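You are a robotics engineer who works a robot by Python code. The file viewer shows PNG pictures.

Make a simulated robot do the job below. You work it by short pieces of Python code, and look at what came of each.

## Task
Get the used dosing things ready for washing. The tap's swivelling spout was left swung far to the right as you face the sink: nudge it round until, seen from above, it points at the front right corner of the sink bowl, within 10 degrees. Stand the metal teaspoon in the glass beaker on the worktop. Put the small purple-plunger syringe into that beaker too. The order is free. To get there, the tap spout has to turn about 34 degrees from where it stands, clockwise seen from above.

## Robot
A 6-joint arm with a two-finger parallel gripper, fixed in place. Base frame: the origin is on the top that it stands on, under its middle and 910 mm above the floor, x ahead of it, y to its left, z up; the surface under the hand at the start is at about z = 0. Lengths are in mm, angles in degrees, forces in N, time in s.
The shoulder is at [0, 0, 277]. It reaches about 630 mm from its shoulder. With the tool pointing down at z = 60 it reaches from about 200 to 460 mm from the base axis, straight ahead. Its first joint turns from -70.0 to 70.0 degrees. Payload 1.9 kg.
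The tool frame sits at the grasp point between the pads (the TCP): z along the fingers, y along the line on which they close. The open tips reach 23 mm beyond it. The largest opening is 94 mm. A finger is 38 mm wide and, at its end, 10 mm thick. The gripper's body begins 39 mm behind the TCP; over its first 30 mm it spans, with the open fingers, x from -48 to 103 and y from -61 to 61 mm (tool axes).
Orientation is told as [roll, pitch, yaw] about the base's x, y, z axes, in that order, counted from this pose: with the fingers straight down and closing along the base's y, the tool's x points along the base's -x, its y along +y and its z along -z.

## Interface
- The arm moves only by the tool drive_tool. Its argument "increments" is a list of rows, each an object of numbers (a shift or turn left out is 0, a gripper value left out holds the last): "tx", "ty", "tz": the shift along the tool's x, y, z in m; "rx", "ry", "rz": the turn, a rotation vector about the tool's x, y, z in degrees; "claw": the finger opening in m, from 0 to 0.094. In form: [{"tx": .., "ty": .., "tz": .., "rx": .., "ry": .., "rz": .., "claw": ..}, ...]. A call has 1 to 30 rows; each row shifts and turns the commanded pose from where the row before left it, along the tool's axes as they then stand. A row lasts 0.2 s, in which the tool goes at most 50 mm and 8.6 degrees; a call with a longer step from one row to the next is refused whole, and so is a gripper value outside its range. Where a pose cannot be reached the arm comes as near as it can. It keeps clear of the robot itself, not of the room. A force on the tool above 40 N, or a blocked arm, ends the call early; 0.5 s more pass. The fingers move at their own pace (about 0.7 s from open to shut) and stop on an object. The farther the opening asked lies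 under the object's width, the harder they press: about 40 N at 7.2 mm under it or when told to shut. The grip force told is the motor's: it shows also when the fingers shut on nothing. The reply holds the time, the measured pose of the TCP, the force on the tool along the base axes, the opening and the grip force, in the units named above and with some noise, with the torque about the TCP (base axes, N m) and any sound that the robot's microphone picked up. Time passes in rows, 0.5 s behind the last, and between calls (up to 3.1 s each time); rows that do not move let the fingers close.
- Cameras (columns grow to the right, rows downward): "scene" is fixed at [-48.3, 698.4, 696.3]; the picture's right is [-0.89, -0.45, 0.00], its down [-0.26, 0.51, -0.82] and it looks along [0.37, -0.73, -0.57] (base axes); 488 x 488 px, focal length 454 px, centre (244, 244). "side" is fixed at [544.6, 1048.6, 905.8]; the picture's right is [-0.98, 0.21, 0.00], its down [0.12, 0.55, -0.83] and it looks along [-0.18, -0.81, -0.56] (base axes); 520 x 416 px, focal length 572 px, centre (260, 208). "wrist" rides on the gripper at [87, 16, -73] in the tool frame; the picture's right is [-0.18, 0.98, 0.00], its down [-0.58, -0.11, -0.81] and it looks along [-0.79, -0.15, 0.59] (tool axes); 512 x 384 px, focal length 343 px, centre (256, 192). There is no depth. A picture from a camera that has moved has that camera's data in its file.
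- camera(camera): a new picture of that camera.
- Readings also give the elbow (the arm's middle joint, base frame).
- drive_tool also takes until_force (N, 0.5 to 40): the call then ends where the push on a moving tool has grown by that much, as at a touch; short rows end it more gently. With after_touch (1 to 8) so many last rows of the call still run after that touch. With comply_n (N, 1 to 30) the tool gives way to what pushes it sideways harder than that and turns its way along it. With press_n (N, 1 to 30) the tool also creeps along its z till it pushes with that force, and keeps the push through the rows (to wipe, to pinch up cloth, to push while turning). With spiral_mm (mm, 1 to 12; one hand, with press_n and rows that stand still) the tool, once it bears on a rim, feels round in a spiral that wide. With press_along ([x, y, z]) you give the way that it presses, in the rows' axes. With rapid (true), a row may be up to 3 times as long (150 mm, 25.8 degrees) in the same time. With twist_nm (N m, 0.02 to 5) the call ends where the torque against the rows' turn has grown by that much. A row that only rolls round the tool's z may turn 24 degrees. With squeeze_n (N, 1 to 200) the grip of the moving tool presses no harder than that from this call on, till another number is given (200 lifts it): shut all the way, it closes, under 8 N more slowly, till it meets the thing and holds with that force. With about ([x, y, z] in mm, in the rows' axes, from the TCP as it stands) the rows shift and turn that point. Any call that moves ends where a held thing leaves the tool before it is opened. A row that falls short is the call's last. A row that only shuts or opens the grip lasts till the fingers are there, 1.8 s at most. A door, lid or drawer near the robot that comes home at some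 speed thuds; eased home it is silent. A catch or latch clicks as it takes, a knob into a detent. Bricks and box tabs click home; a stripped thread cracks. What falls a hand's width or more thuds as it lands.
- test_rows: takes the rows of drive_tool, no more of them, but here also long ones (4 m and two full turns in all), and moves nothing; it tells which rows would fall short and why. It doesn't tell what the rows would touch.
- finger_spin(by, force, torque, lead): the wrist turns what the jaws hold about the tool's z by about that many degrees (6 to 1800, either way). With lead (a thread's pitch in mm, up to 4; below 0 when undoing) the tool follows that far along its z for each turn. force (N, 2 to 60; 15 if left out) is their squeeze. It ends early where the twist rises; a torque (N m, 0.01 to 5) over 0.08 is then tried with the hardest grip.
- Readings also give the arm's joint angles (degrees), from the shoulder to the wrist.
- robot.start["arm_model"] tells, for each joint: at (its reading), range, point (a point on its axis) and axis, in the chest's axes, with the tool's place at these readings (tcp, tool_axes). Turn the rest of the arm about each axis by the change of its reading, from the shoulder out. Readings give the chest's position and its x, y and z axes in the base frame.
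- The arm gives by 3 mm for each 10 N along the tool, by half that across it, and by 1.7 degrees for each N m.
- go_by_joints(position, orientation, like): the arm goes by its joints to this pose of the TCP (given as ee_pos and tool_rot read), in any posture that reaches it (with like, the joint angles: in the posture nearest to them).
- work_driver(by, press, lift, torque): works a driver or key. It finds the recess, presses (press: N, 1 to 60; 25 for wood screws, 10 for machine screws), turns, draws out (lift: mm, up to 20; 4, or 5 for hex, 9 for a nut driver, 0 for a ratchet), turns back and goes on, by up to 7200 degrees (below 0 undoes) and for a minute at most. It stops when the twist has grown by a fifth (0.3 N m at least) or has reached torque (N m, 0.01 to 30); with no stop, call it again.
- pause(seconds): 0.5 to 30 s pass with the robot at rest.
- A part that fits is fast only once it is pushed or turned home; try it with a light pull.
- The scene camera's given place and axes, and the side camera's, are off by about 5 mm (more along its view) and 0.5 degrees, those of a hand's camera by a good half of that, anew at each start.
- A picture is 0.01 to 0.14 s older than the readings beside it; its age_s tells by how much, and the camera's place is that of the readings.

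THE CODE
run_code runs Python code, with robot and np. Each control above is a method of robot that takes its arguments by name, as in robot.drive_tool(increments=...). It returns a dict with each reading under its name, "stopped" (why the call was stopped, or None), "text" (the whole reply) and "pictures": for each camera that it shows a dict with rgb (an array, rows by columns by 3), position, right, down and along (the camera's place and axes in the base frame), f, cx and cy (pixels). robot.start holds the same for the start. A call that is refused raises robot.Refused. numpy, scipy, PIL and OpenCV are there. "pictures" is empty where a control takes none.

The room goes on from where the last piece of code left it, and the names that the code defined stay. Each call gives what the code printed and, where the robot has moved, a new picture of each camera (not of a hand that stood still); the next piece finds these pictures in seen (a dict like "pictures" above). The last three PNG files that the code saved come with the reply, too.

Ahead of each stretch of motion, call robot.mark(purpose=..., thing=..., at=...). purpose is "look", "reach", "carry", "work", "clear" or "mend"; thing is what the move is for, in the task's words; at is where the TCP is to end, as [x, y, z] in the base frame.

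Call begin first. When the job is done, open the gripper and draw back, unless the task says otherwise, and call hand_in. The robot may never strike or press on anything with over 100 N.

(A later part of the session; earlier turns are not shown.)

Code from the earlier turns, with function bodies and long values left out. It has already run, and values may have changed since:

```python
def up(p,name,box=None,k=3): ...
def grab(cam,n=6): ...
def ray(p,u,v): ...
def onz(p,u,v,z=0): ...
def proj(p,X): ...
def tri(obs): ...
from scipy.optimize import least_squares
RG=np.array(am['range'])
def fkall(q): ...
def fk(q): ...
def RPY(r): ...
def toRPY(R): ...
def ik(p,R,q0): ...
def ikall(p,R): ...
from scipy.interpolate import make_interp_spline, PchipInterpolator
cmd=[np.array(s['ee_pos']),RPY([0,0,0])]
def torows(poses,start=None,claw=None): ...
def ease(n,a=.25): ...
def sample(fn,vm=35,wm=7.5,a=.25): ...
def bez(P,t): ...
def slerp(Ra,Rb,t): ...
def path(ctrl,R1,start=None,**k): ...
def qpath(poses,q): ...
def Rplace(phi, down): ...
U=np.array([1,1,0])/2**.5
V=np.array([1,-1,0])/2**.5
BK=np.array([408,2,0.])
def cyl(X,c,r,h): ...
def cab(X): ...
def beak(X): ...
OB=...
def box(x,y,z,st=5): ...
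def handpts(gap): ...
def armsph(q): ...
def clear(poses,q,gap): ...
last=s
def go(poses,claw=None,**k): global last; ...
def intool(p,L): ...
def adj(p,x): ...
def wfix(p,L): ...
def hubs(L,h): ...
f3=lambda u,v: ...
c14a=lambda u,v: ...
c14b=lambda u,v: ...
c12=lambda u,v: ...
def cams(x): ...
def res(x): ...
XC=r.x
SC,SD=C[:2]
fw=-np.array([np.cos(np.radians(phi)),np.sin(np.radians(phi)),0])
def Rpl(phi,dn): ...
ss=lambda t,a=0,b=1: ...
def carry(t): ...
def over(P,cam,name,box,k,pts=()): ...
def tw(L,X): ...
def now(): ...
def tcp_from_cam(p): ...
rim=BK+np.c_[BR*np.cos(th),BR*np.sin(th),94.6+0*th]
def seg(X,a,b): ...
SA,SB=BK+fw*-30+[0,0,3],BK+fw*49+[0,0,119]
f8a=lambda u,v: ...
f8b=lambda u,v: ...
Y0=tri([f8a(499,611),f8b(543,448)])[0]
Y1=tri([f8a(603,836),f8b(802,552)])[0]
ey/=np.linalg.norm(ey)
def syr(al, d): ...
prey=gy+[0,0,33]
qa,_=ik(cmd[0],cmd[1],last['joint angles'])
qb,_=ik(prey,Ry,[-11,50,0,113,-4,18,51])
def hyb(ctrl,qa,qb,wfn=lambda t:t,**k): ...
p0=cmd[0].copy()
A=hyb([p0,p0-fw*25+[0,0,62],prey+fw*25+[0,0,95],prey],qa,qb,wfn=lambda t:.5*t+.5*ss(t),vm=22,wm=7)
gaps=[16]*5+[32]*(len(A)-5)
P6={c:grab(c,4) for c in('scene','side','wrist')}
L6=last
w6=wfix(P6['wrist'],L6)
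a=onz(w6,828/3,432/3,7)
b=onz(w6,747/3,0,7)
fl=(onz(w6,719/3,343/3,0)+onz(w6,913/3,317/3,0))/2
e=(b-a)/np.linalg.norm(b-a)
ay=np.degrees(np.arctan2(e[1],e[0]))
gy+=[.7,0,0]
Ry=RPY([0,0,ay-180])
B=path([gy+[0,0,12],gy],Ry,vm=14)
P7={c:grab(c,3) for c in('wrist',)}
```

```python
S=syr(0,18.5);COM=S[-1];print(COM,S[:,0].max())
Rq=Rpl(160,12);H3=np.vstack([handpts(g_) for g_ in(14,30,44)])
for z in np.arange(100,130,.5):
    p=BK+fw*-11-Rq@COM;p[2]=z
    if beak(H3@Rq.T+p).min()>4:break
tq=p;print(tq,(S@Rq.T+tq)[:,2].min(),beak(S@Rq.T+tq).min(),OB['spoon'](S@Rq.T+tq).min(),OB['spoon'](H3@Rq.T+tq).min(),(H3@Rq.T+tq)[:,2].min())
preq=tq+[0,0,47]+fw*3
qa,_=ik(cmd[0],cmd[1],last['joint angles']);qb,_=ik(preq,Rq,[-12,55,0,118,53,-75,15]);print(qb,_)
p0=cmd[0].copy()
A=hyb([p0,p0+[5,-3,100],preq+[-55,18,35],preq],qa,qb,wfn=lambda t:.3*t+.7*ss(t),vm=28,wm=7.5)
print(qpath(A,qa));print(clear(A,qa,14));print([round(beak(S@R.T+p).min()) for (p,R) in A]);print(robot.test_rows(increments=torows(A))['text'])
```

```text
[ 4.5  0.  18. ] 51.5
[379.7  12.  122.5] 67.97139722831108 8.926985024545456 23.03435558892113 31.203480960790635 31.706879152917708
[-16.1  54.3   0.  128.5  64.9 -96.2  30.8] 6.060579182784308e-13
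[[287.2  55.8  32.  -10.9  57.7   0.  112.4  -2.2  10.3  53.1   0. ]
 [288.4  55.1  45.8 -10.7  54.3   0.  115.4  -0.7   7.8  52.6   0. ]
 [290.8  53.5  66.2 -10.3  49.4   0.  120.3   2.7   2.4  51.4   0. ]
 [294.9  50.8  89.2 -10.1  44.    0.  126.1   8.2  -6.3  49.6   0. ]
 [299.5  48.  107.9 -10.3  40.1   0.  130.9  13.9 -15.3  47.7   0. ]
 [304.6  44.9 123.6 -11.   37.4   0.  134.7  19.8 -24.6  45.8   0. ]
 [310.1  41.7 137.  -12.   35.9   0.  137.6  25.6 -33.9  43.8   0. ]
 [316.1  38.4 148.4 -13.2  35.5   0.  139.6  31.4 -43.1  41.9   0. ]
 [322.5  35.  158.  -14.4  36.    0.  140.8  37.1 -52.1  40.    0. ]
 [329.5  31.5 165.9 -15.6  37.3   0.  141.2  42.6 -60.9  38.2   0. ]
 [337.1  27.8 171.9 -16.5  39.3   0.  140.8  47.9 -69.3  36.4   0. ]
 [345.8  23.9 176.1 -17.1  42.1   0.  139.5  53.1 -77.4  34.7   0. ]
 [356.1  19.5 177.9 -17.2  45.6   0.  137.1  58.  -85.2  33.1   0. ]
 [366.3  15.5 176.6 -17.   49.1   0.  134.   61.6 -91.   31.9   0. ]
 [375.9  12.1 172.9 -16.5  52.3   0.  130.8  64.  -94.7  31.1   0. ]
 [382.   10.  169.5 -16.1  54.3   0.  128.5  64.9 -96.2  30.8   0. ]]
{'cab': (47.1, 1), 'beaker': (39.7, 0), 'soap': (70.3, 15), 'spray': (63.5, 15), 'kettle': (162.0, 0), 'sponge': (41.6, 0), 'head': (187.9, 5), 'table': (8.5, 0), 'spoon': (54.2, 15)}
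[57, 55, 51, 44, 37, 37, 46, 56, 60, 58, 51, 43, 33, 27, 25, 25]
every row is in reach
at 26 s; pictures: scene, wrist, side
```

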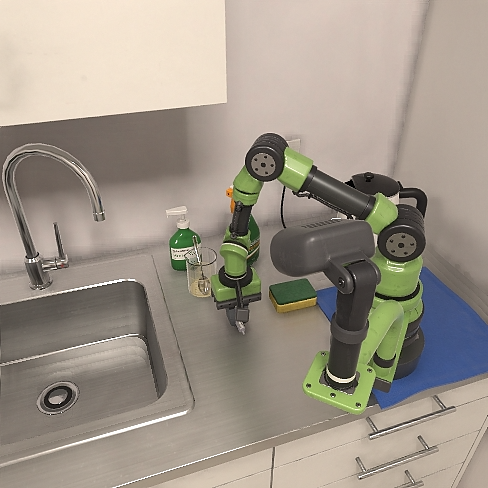

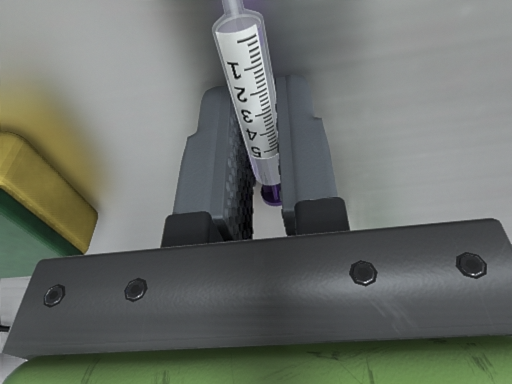

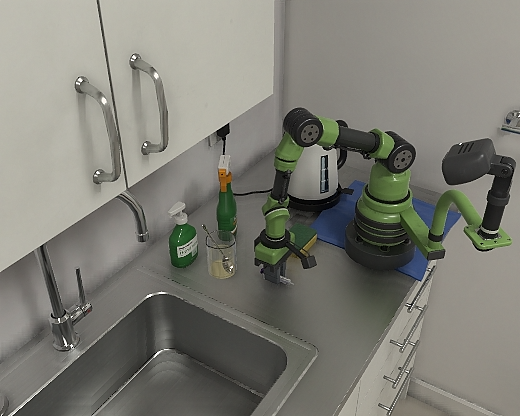

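```python
tq=tq+fw*2;preq=tq+[0,0,38]+fw*2
qb,_=ik(preq,Rq,qb)
A=hyb([p0,p0+[5,-3,100],preq+[-45,15,45],preq],qa,qb,wfn=lambda t:.3*t+.7*ss(t),vm=28,wm=7.5)
t=robot.test_rows(increments=torows(A))['text'];d=[round(beak(S@R.T+p).min()) for (p,R) in A];print(t,d,clear(A,qa,14))
assert 'every row' in t and min(d)>14
robot.mark(purpose='carry',thing='small purple-plunger syringe',at=tq.tolist())
go(A)
P8={c:grab(c,3) for c in('side','wrist')};L8=last
over(P8['wrist'],wfix(P8['wrist'],L8),'a.png',(0,0,512,384),2,rim);over(P8['side'],SD,'b.png',(180,160,320,300),8,tw(L8,[[51.5,0,18]]))
```

```text
every row is in reach [57, 54, 50, 43, 35, 35, 43, 53, 55, 52, 45, 38, 27, 20, 19, 19] {'cab': (47.1, 1), 'beaker': (39.7, 0), 'soap': (66.5, 15), 'spray': (62.6, 15), 'kettle': (162.0, 0), 'sponge': (41.6, 0), 'head': (190.1, 5), 'table': (8.6, 0), 'spoon': (48.5, 15)}
time: 29.2
ee_pos: [381.5, 10.3, 161.6]
tool_rot: [-0.5, -78.1, -19.5]
wrist_force: [-0.4, 0.7, 0.1]
torque: [0.02, 0.02, -0.01]
finger_gap: 13.2
grip_force: 11.5
joint angles: [-16.2, 56.4, 0.0, 127.7, 65.6, -97.6, 32.1]
elbow: [219.3, 62.7, 400.0]
joints allow a turn about the tool's z of: [140.0, -200.0]
chest position: [-0.4, 0.1, 277.3]
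chest axes: [[1.0, 0.0, 0.0], [0.0, 1.0, 0.0], [0.0, 0.0, 1.0]]
cmd [382.8   9.4 160.5] [  0. -78. -20.]
at 29 s; pictures: scene, wrist, side, a.png, b.png
```

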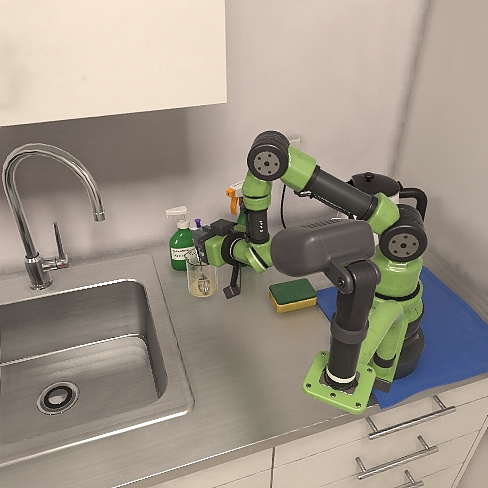

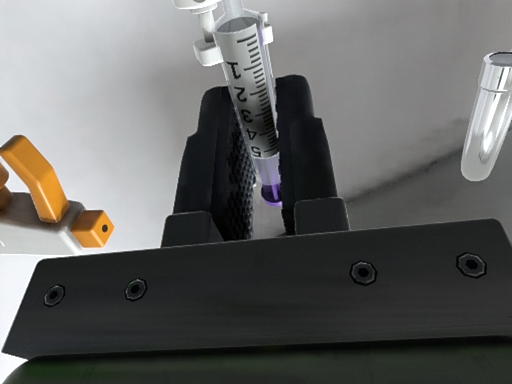

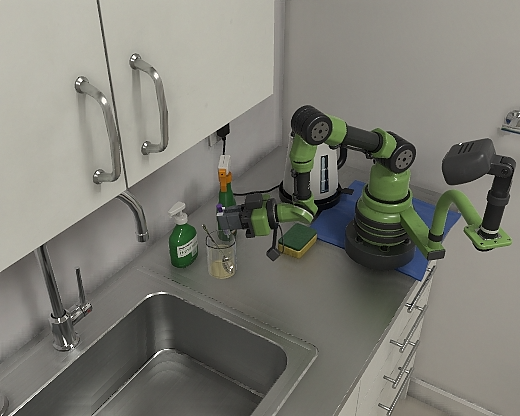

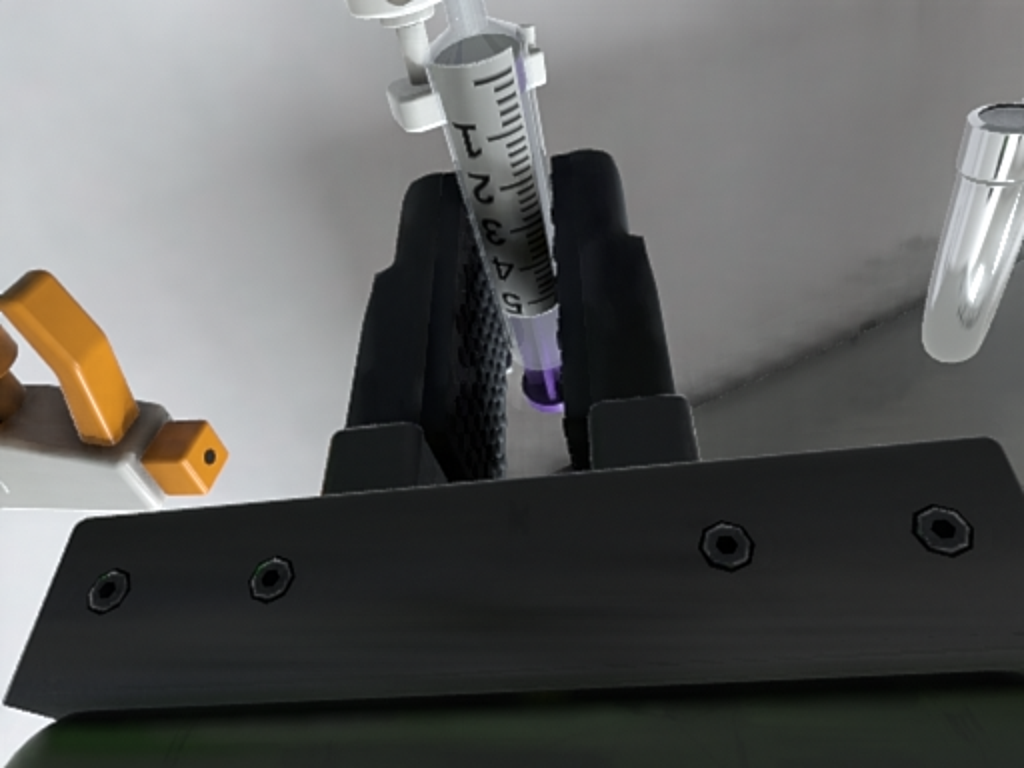

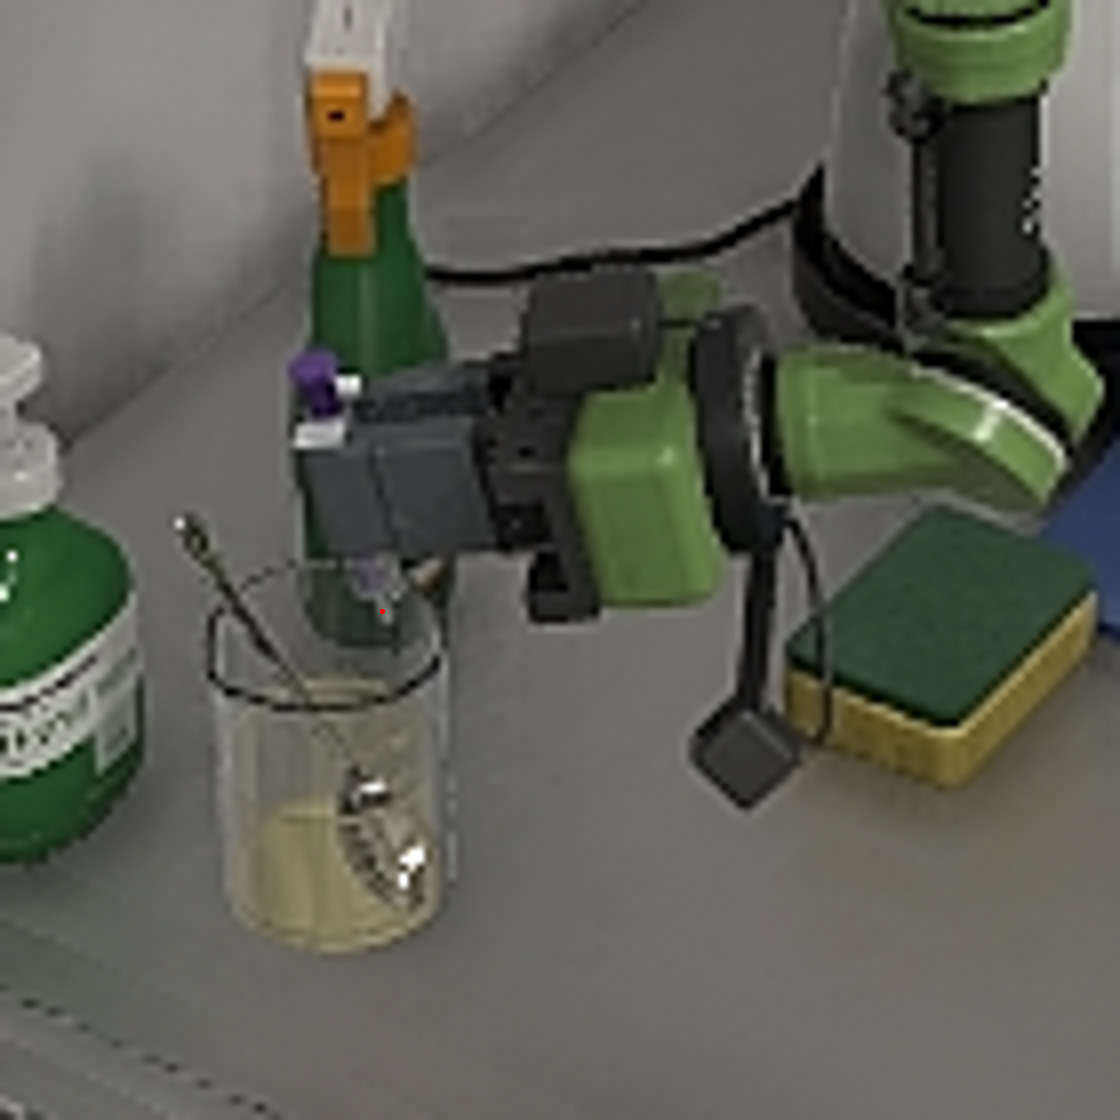

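```python
tq2=tq+fw*2
B=path([tq2],Rq,vm=14)
t=robot.test_rows(increments=torows(B))['text'];print(t,clear(B,qb,46));assert 'every row' in t
go(B,until_force=3)
if not last['stopped']:
    robot.mark(purpose='clear',thing='small purple-plunger syringe',at=tq2.tolist())
    go([tuple(cmd)],claw=48)
P9={c:grab(c,3) for c in('scene','side','wrist')};L9=last
over(P9['wrist'],wfix(P9['wrist'],L9),'a.png',(0,0,512,384),2,rim);over(P9['side'],SD,'b.png',(180,160,320,300),8);over(P9['scene'],SC,'c.png',(165,220,265,320),8)
```

```text
every row is in reach {'cab': (52.5, 0), 'beaker': (4.2, 3), 'soap': (58.4, 3), 'spray': (52.4, 0), 'kettle': (165.0, 3), 'sponge': (66.1, 3), 'head': (202.8, 0), 'table': (31.7, 3), 'spoon': (30.3, 3)}
time: 31.2
ee_pos: [381.6, 8.7, 123.7]
tool_rot: [-0.4, -77.9, -19.6]
wrist_force: [-0.1, 0.2, -0.1]
torque: [0.0, -0.01, 0.01]
finger_gap: 13.2
grip_force: 11.4
joint angles: [-15.8, 65.3, 0.0, 123.5, 67.0, -102.7, 37.1]
elbow: [237.1, 66.6, 363.6]
joints allow a turn about the tool's z of: [130.0, -210.0]
chest position: [-0.4, 0.1, 277.3]
chest axes: [[1.0, 0.0, 0.0], [0.0, 1.0, 0.0], [0.0, 0.0, 1.0]]
cmd [382.8   9.4 122.5] [ -0. -78. -20.]
time: 31.8
ee_pos: [381.5, 8.8, 123.6]
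tool_rot: [-0.4, -77.9, -19.6]
wrist_force: [-0.5, 1.0, 0.5]
mean force: [0.09, 0.15, -0.13]
torque: [0.02, 0.01, 0.02]
finger_gap: 47.9
grip_force: 0.1
joint angles: [-15.8, 65.3, 0.0, 123.5, 67.1, -102.7, 37.1]
elbow: [237.1, 66.6, 363.6]
joints allow a turn about the tool's z of: [130.0, -210.0]
chest position: [-0.4, 0.1, 277.3]
chest axes: [[1.0, 0.0, 0.0], [0.0, 1.0, 0.0], [0.0, 0.0, 1.0]]
cmd [382.8   9.4 122.5] [ -0. -78. -20.]
at 32 s; pictures: scene, wrist, side, a.png, b.png, c.png
```

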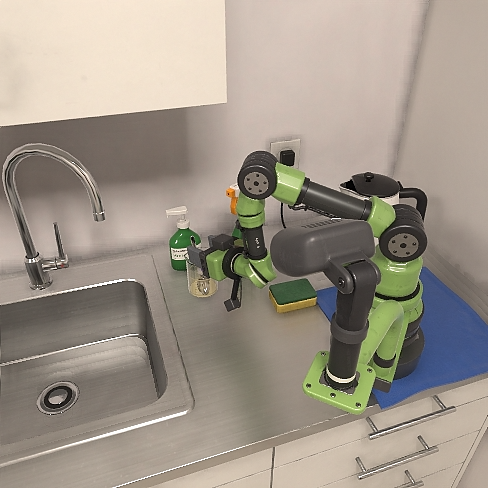

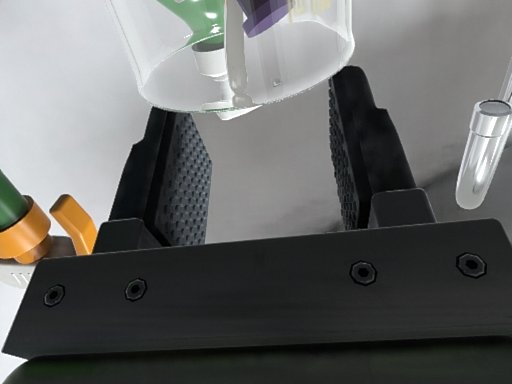

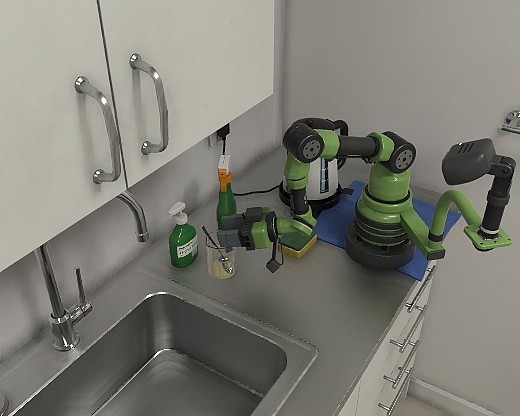

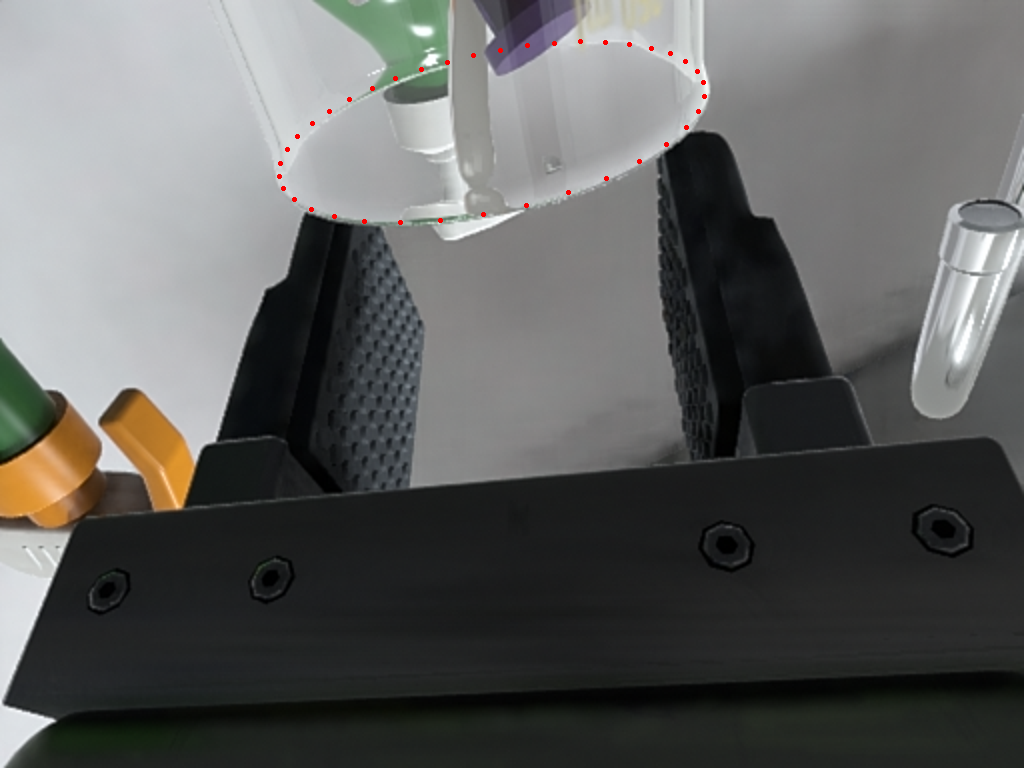

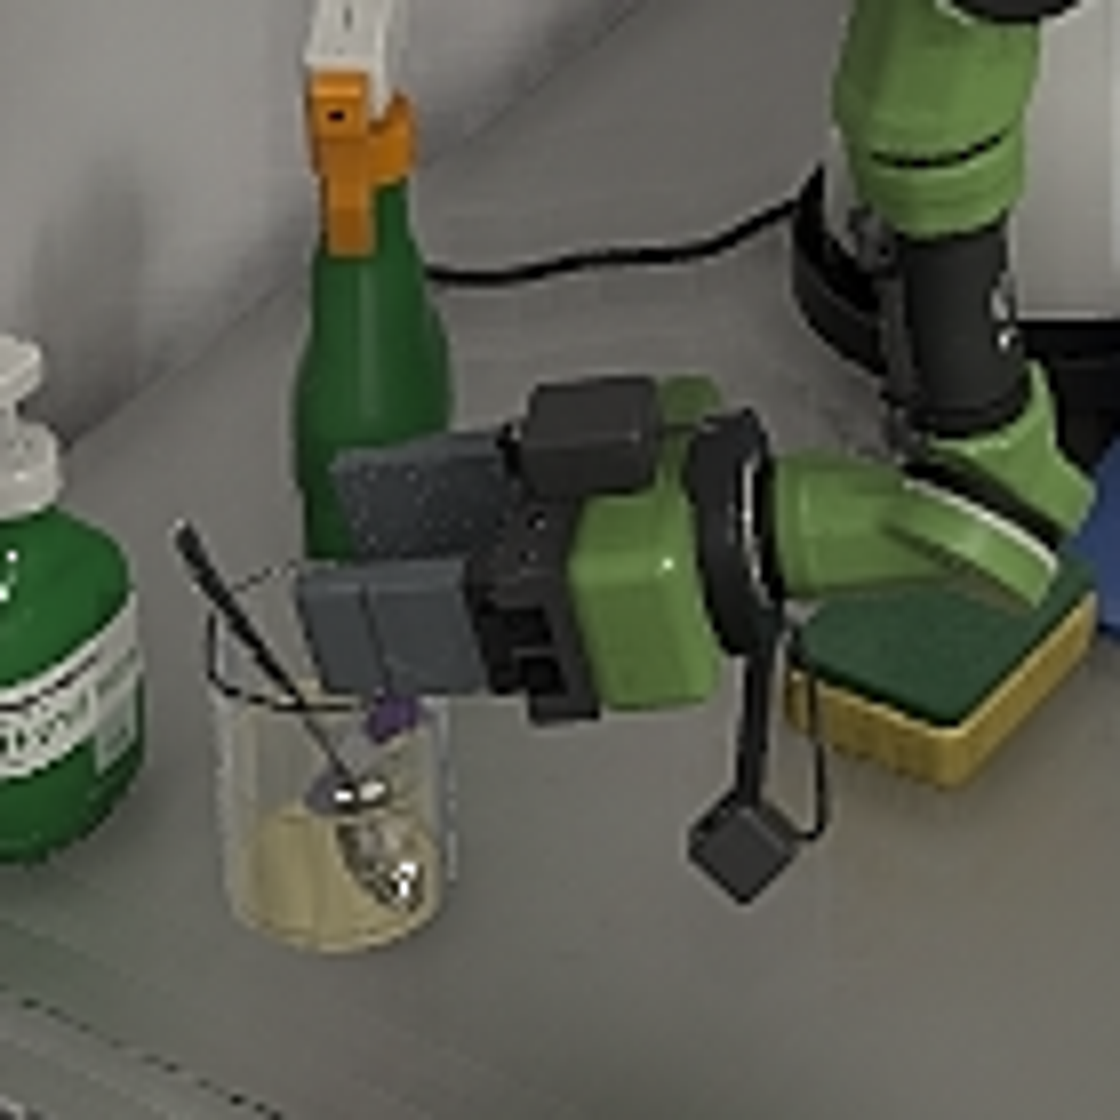

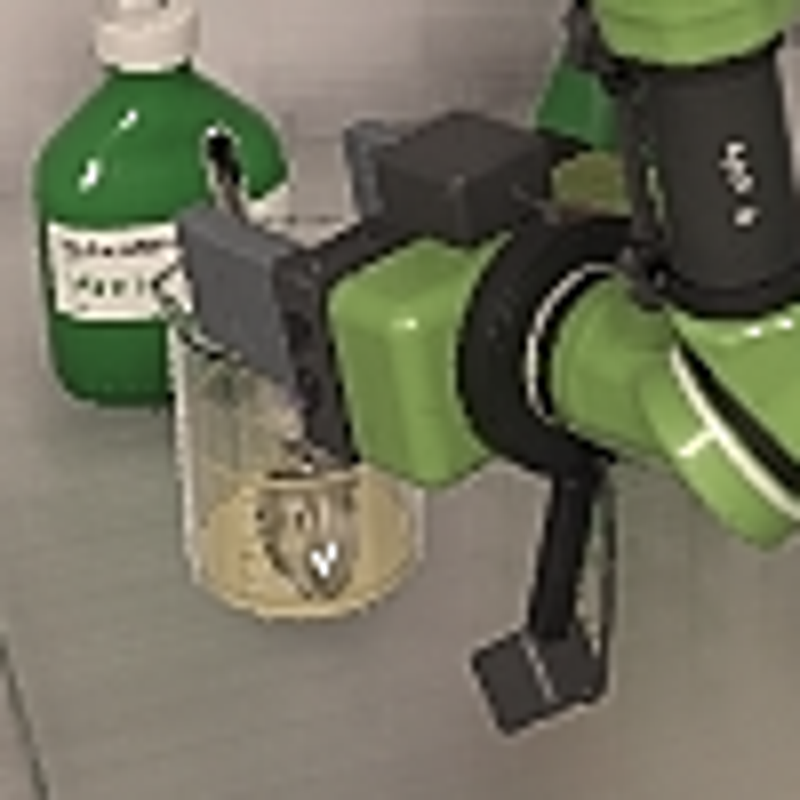

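```python
P10={c:grab(c,4) for c in('scene','side','wrist')}
w8=wfix(P8['wrist'],L8);w9=wfix(P9['wrist'],L9)
ST,er=tri([(SC,298/3,658/3),(SD,428/3,720/3),(w9,990/2,214/2),(w8,1005/2,118/2)]);print('tip',ST,er)
print('collar',*tri([(SC,97/3,771/3),(SD,178/3,945/3)]));print('base',*tri([(SC,123/3,850/3),(SD,198/3,1028/3)]))
# bowl edges at rim height
for nm,c,pp in[('right',SC,[(447,880),(503,1130)]),('right',SD,[(560,897),(830,1035)]),('front',SC,[(10,1332),(440,1207)]),('front',SD,[(850,1130),(760,1245)]),('back',SC,[(10,915),(360,842)]),('back',SD,[(60,1222),(420,910)])]:
    X=np.array([onz(c,u/3,v/3,2) for u,v in pp]);print(nm,X@U,X@V)
over(P10['scene'],SC,'a.png',(0,130,210,470),4,[ST]);over(P10['side'],SD,'b.png',(20,180,330,416),5,[ST])
```

```text
tip [576.6 106.9 205.1] [2.7 1.1 0.7 2.9]
collar [757.4 159.5  82.7] [1.6 1.6]
base [759.7 157.8   1.9] [0.9 0.9]
right [409.5 412.9] [306.9  54.6]
right [410.7 418.1] [295.4  52.2]
front [694.1 459.1] [3.2 9.9]
front [480.6 584.9] [-0.7  1.8]
back [726.9 468.7] [369.1 375.5]
back [803.6 478. ] [377.1 375.5]
at 32 s; pictures: a.png, b.png
```

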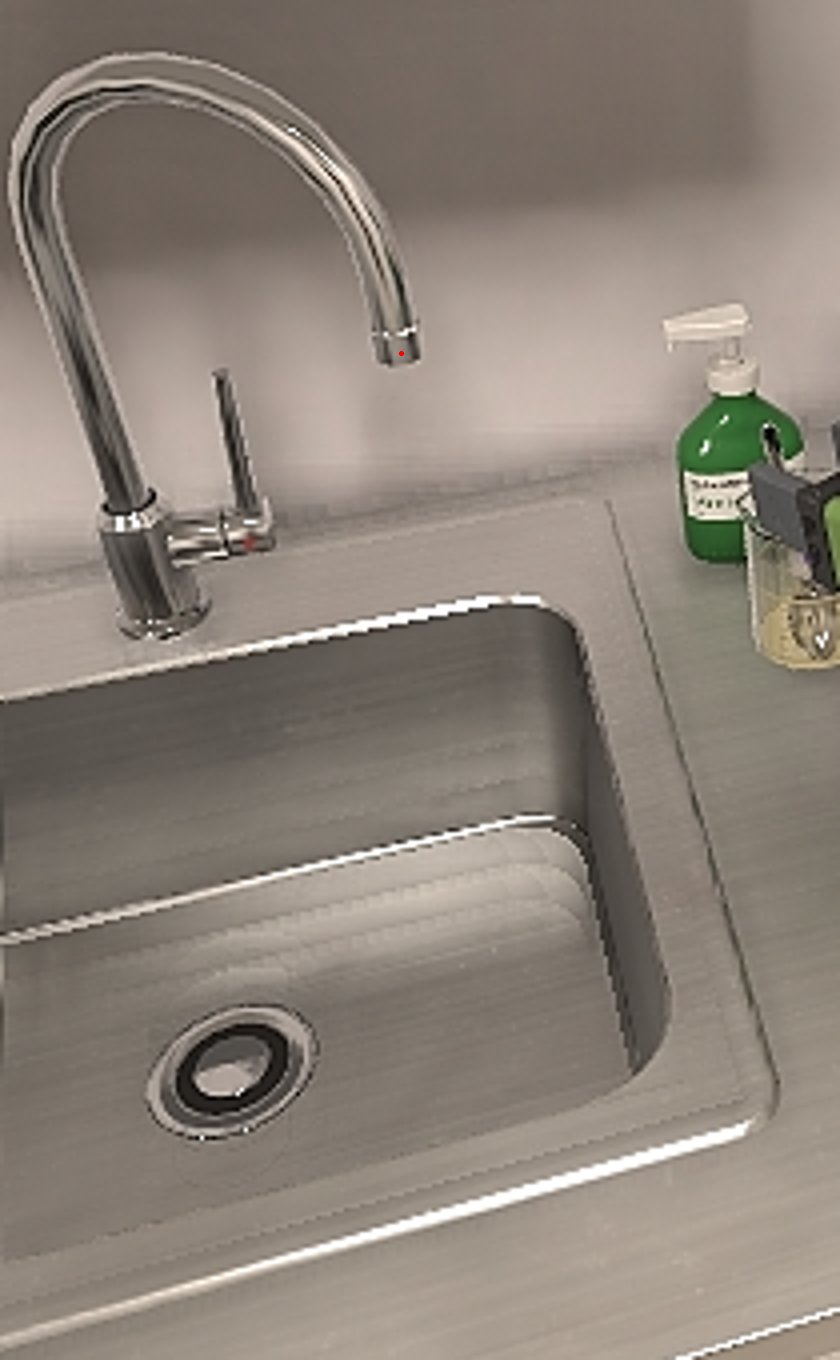

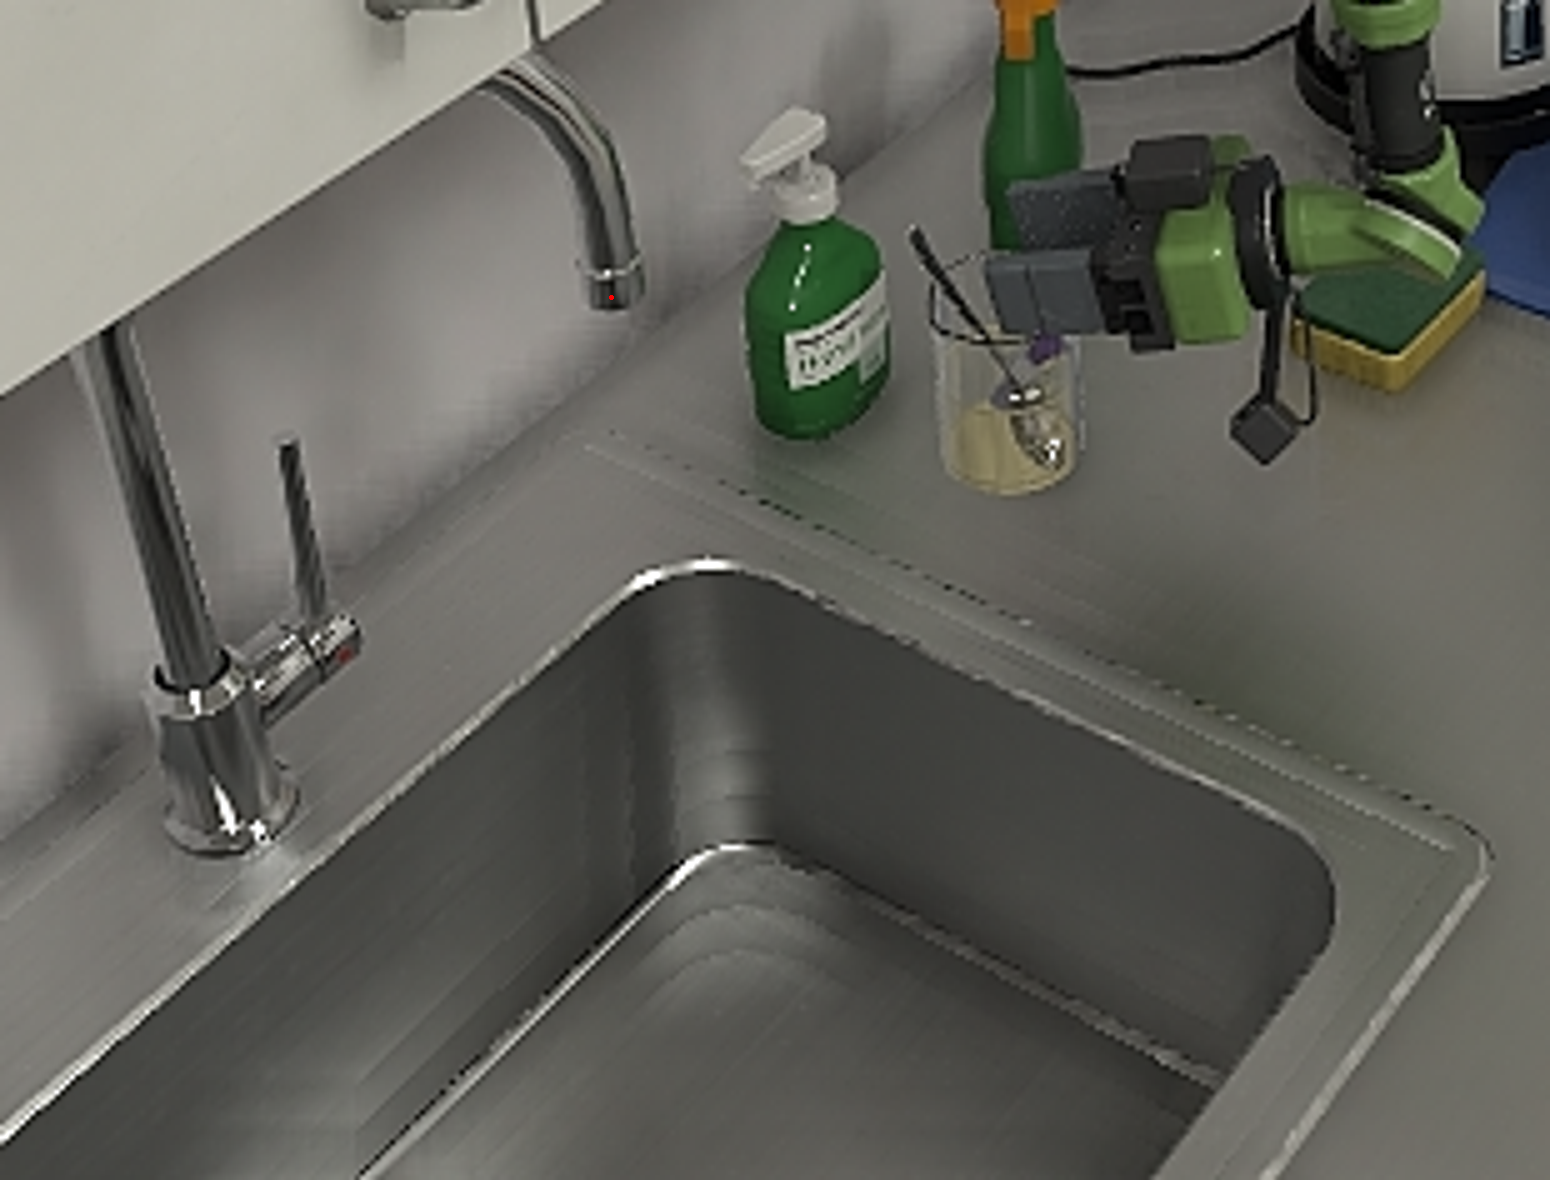

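```python
TA=np.array([758.5,158.5,0]);RS=189.;a0=195.7;a1=163.
def tipat(a):return TA+RS*np.array([np.cos(np.radians(a)),np.sin(np.radians(a)),0])
def tapd(a):
    T=tipat(a);u=(T-TA)/RS;c=np.linspace(0,np.pi,30)
    P=np.vstack([np.linspace(T+[0,0,210],T+[0,0,245],8),(TA+T)/2+[0,0,245]+RS/2*(np.cos(c)[:,None]*u+np.sin(c)[:,None]*[0,0,1])])
    return lambda X:np.min(np.linalg.norm(X[:,None]-P[None],axis=2),1)-12.5
OB['tap']=tapd(a0)
def pushpose(a,off=27,zt=0):
    T=tipat(a);az=np.degrees(np.arctan2(T[1],T[0]))-2.5;R=Rpl(180+az,0)
    return T+[0,0,228]-R[:,1]*off-R[:,2]*zt,R
pp,Rt=pushpose(a0,41,-2);print(pp,Rt)
qa,_=ik(cmd[0],cmd[1],last['joint angles']);qb,_=ik(pp,Rt,[-7,75,0,60,8,-35,8]);print(qb,_)
p0=cmd[0].copy()
A=hyb([p0,p0+[0,8,85],pp+[-110,-22,10],pp],qa,qb,vm=32,wm=7.5)
gaps=[48]*3+[0]*(len(A)-3)
print(qpath(A,qa));print(clear(A,qa,gaps));print([round(beak(handpts(g_)@R.T+p).min()) for (p,R),g_ in zip(A,gaps)])
B=[pushpose(a0,34,-2)]+[pushpose(a0+(a1-a0)*t,27,-2+4*t) for t in np.linspace(0,1,14)]
print(qpath(B,qb)[::3]);print(clear(B,qb,0))
print(robot.test_rows(increments=torows((A+B)[-30:]))['text'])
```

```text
[584.3  67.  228. ] [[-0.  -0.1  1. ]
 [-0.   1.   0.1]
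 [-1.   0.  -0. ]]
[ -5.9  70.5   0.   59.8   9.  -46.9  14.7] 2.1935405226225927e-13
[[ 383.2   10.4  132.1  -15.5   62.8    0.   124.7   64.9 -100.5   36.2    0. ]
 [ 386.9   13.3  151.8  -14.6   57.4    0.   126.9   59.8  -95.7   34.3    0. ]
 [ 399.6   19.   177.4  -13.    51.3    0.   126.6   52.2  -88.3   31.3    0. ]
 [ 419.5   26.   197.4  -11.3   48.1    0.   122.8   44.7  -81.1   28.4    0. ]
 [ 443.8   33.4  211.6   -9.9   47.5    0.   116.6   37.6  -74.3   25.7    0. ]
 [ 470.4   40.8  221.    -8.7   48.9    0.   108.7   31.2  -68.1   23.2    0. ]
 [ 498.2   47.9  226.6   -7.7   51.9    0.    99.5   25.2  -62.4   20.9    0. ]
 [ 526.5   54.6  229.3   -6.9   56.2    0.    88.9   19.6  -57.    18.8    0. ]
 [ 555.    61.   229.7   -6.4   62.1    0.    76.3   14.2  -51.9   16.7    0. ]
 [ 574.8   65.1  228.8   -6.1   67.4    0.    65.7   10.7  -48.5   15.3    0. ]
 [ 584.3   67.   228.    -5.9   70.5    0.    59.8    9.   -46.9   14.7    0. ]]
{'cab': (47.3, 2), 'beaker': (13.5, 0), 'soap': (30.8, 10), 'spray': (51.0, 3), 'kettle': (150.9, 10), 'sponge': (68.8, 0), 'head': (206.6, 0), 'table': (42.5, 0), 'spoon': (34.2, 0), 'tap': (14.5, 10)}
[14, 33, 58, 53, 46, 44, 47, 48, 53, 63, 70]
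[[583.3  74.  228.   -6.9  70.4   0.   59.9  10.5 -46.9  13.6   0. ]
 [578.7  97.1 228.   -9.5  70.1   0.   60.6  12.1 -47.4  12.6   0. ]
 [575.9 121.9 228.  -11.9  70.6   0.   59.5  11.9 -46.6  12.4   0. ]
 [576.3 146.8 228.  -14.2  72.2   0.   55.5  11.2 -43.8  11.6   0. ]
 [580.  171.4 228.  -16.4  75.2   0.   48.1   9.8 -38.7  10.1   0. ]]
{'cab': (81.5, 4), 'beaker': (72.9, 0), 'soap': (34.3, 0), 'spray': (88.3, 0), 'kettle': (152.1, 0), 'sponge': (217.8, 0), 'head': (202.3, 14), 'table': (122.0, 0), 'spoon': (86.9, 0), 'tap': (-12.3, 5)}
every row is in reach
at 32 s; pictures: scene, wrist, side
```

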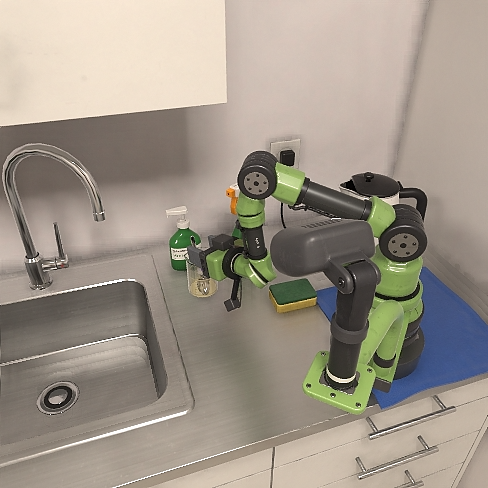

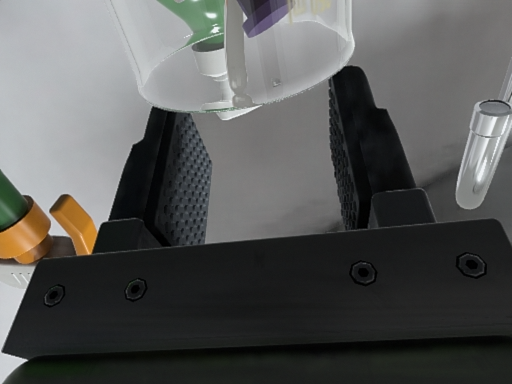

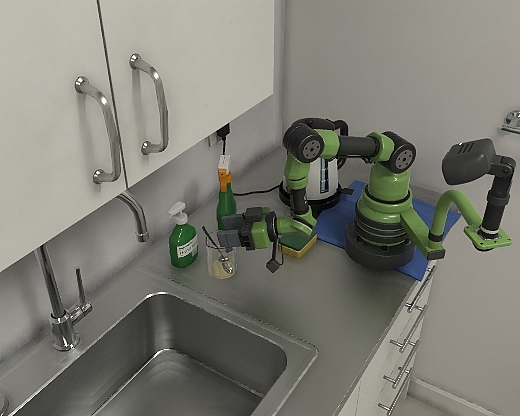

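```python
A=hyb([p0,p0+[0,8,85],pp+[-110,-22,10],pp],qa,qb,vm=27,wm=7.5)
gaps=[48]*4+[0]*(len(A)-4)
robot.mark(purpose='reach',thing="tap's swivelling spout",at=pp.tolist())
go(A,claw=gaps)
P11={c:grab(c,3) for c in('scene','side','wrist')};L11=last
pts=[tipat(a0)+[0,0,z] for z in(205,228,245)]
over(P11['wrist'],wfix(P11['wrist'],L11),'a.png',(0,0,512,384),2,pts);over(P11['side'],SD,'b.png',(100,150,280,300),6,pts)
```

```text
time: 35.1
ee_pos: [582.9, 67.8, 225.5]
tool_rot: [-119.2, -89.9, 127.1]
wrist_force: [0.5, -0.6, 0.4]
torque: [-0.02, -0.02, -0.02]
finger_gap: 14.7
grip_force: 0.0
joint angles: [-6.1, 70.5, 0.0, 60.5, 9.8, -47.9, 14.5]
elbow: [251.7, 26.9, 339.4]
joints allow a turn about the tool's z of: [150.0, -180.0]
chest position: [-0.4, 0.1, 277.3]
chest axes: [[1.0, 0.0, 0.0], [0.0, 1.0, 0.0], [0.0, 0.0, 1.0]]
code28:5: UserWarning: Gimbal lock detected. Setting third angle to zero since it is not possible to uniquely determine all angles.
  go(A,claw=gaps)
cmd [584.3  67.  228. ] [  8. -90.   0.]
at 36 s; pictures: scene, wrist, side, a.png, b.png
```

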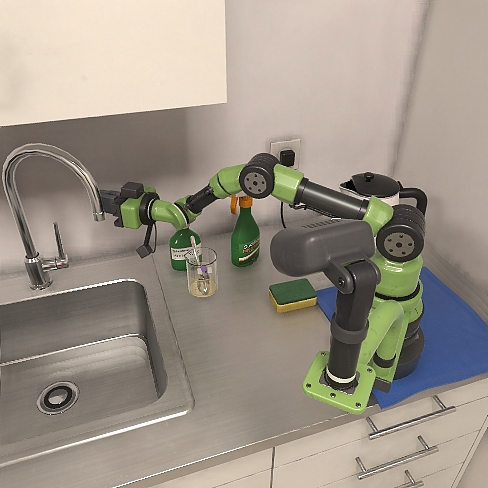

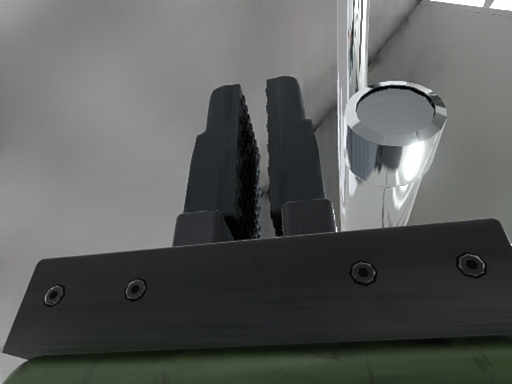

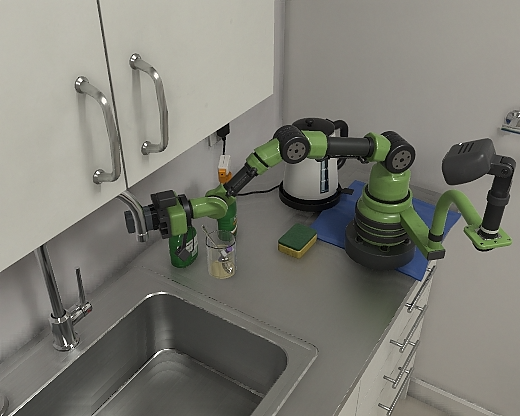

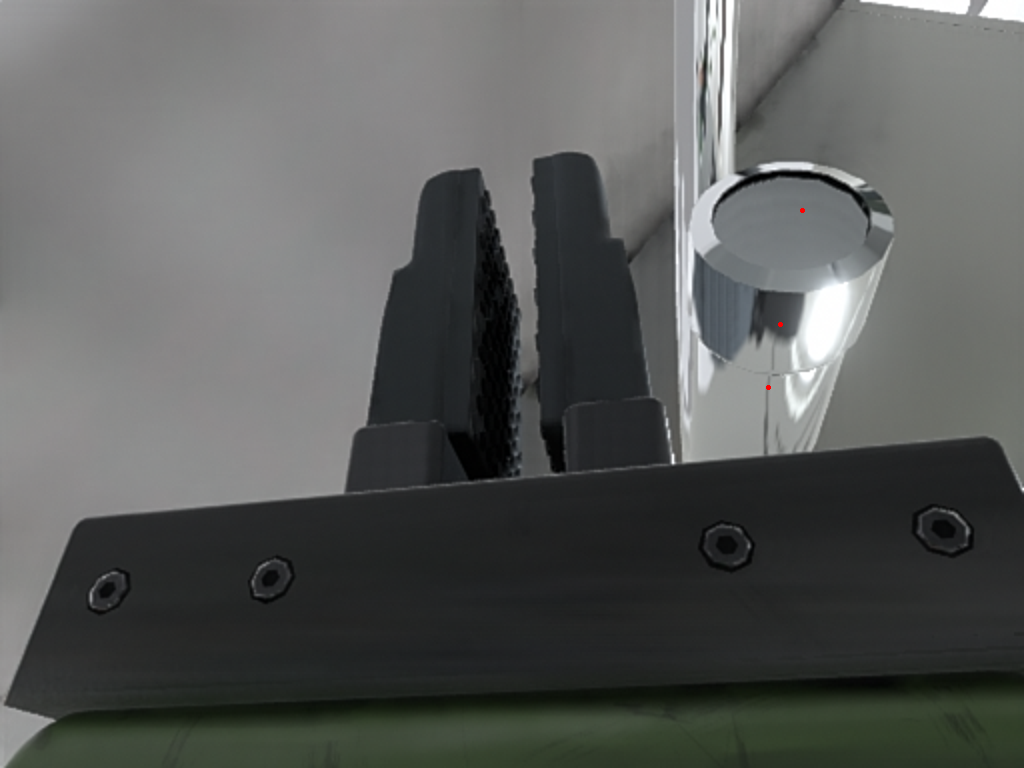

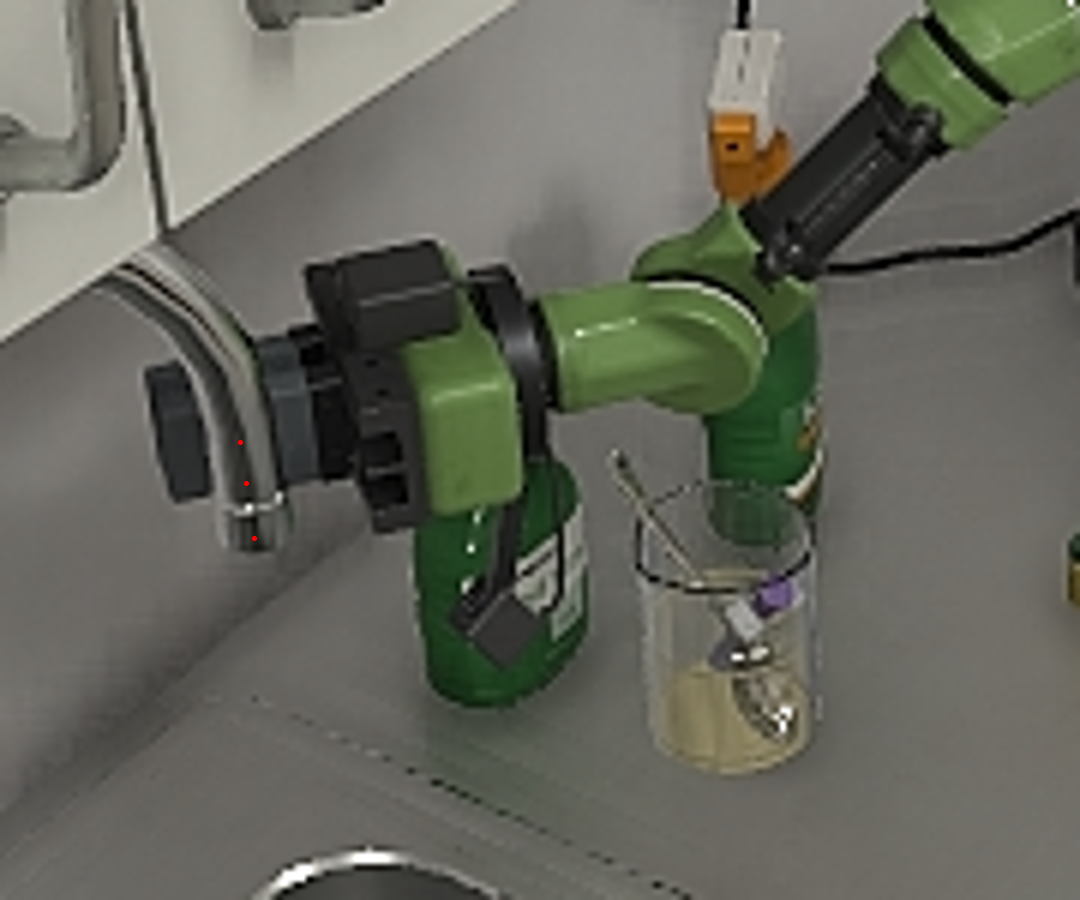

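```python
import warnings;warnings.filterwarnings('ignore')
a1=162.5
B=[pushpose(a0,35,-2)]+[pushpose(a0+(a1-a0)*t,27,-2+2*t) for t in np.linspace(0,1,14)]
t=robot.test_rows(increments=torows(B))['text'];print(t);assert 'every row' in t
robot.mark(purpose='work',thing="tap's swivelling spout",at=B[-1][0].tolist())
go(B,claw=0,until_force=20)
P12={c:grab(c,3) for c in('scene','side','wrist')};L12=last
pts=[tipat(a)+[0,0,205] for a in(173,163,153)]
over(P12['wrist'],wfix(P12['wrist'],L12),'a.png',(0,0,512,384),2,pts);over(P12['side'],SD,'b.png',(70,170,250,320),6,pts);over(P12['scene'],SC,'c.png',(0,130,170,300),6,pts)
```

```text
every row is in reach
time: 41.4
ee_pos: [587.2, 190.9, 228.5]
tool_rot: [26.4, -89.8, -8.5]
wrist_force: [-0.5, -0.5, 0.7]
torque: [0.02, 0.0, -0.01]
finger_gap: 0.1
grip_force: 0.1
joint angles: [-18.0, 80.4, 0.0, 35.9, 8.2, -30.3, 7.3]
elbow: [246.6, 81.3, 296.8]
joints allow a turn about the tool's z of: [160.0, -180.0]
chest position: [-0.4, 0.1, 277.3]
chest axes: [[1.0, 0.0, 0.0], [0.0, 1.0, 0.0], [0.0, 0.0, 1.0]]
cmd [586.6 189.6 228. ] [ 17.9 -90.    0. ]
at 41 s; pictures: scene, wrist, side, a.png, b.png, c.png
```

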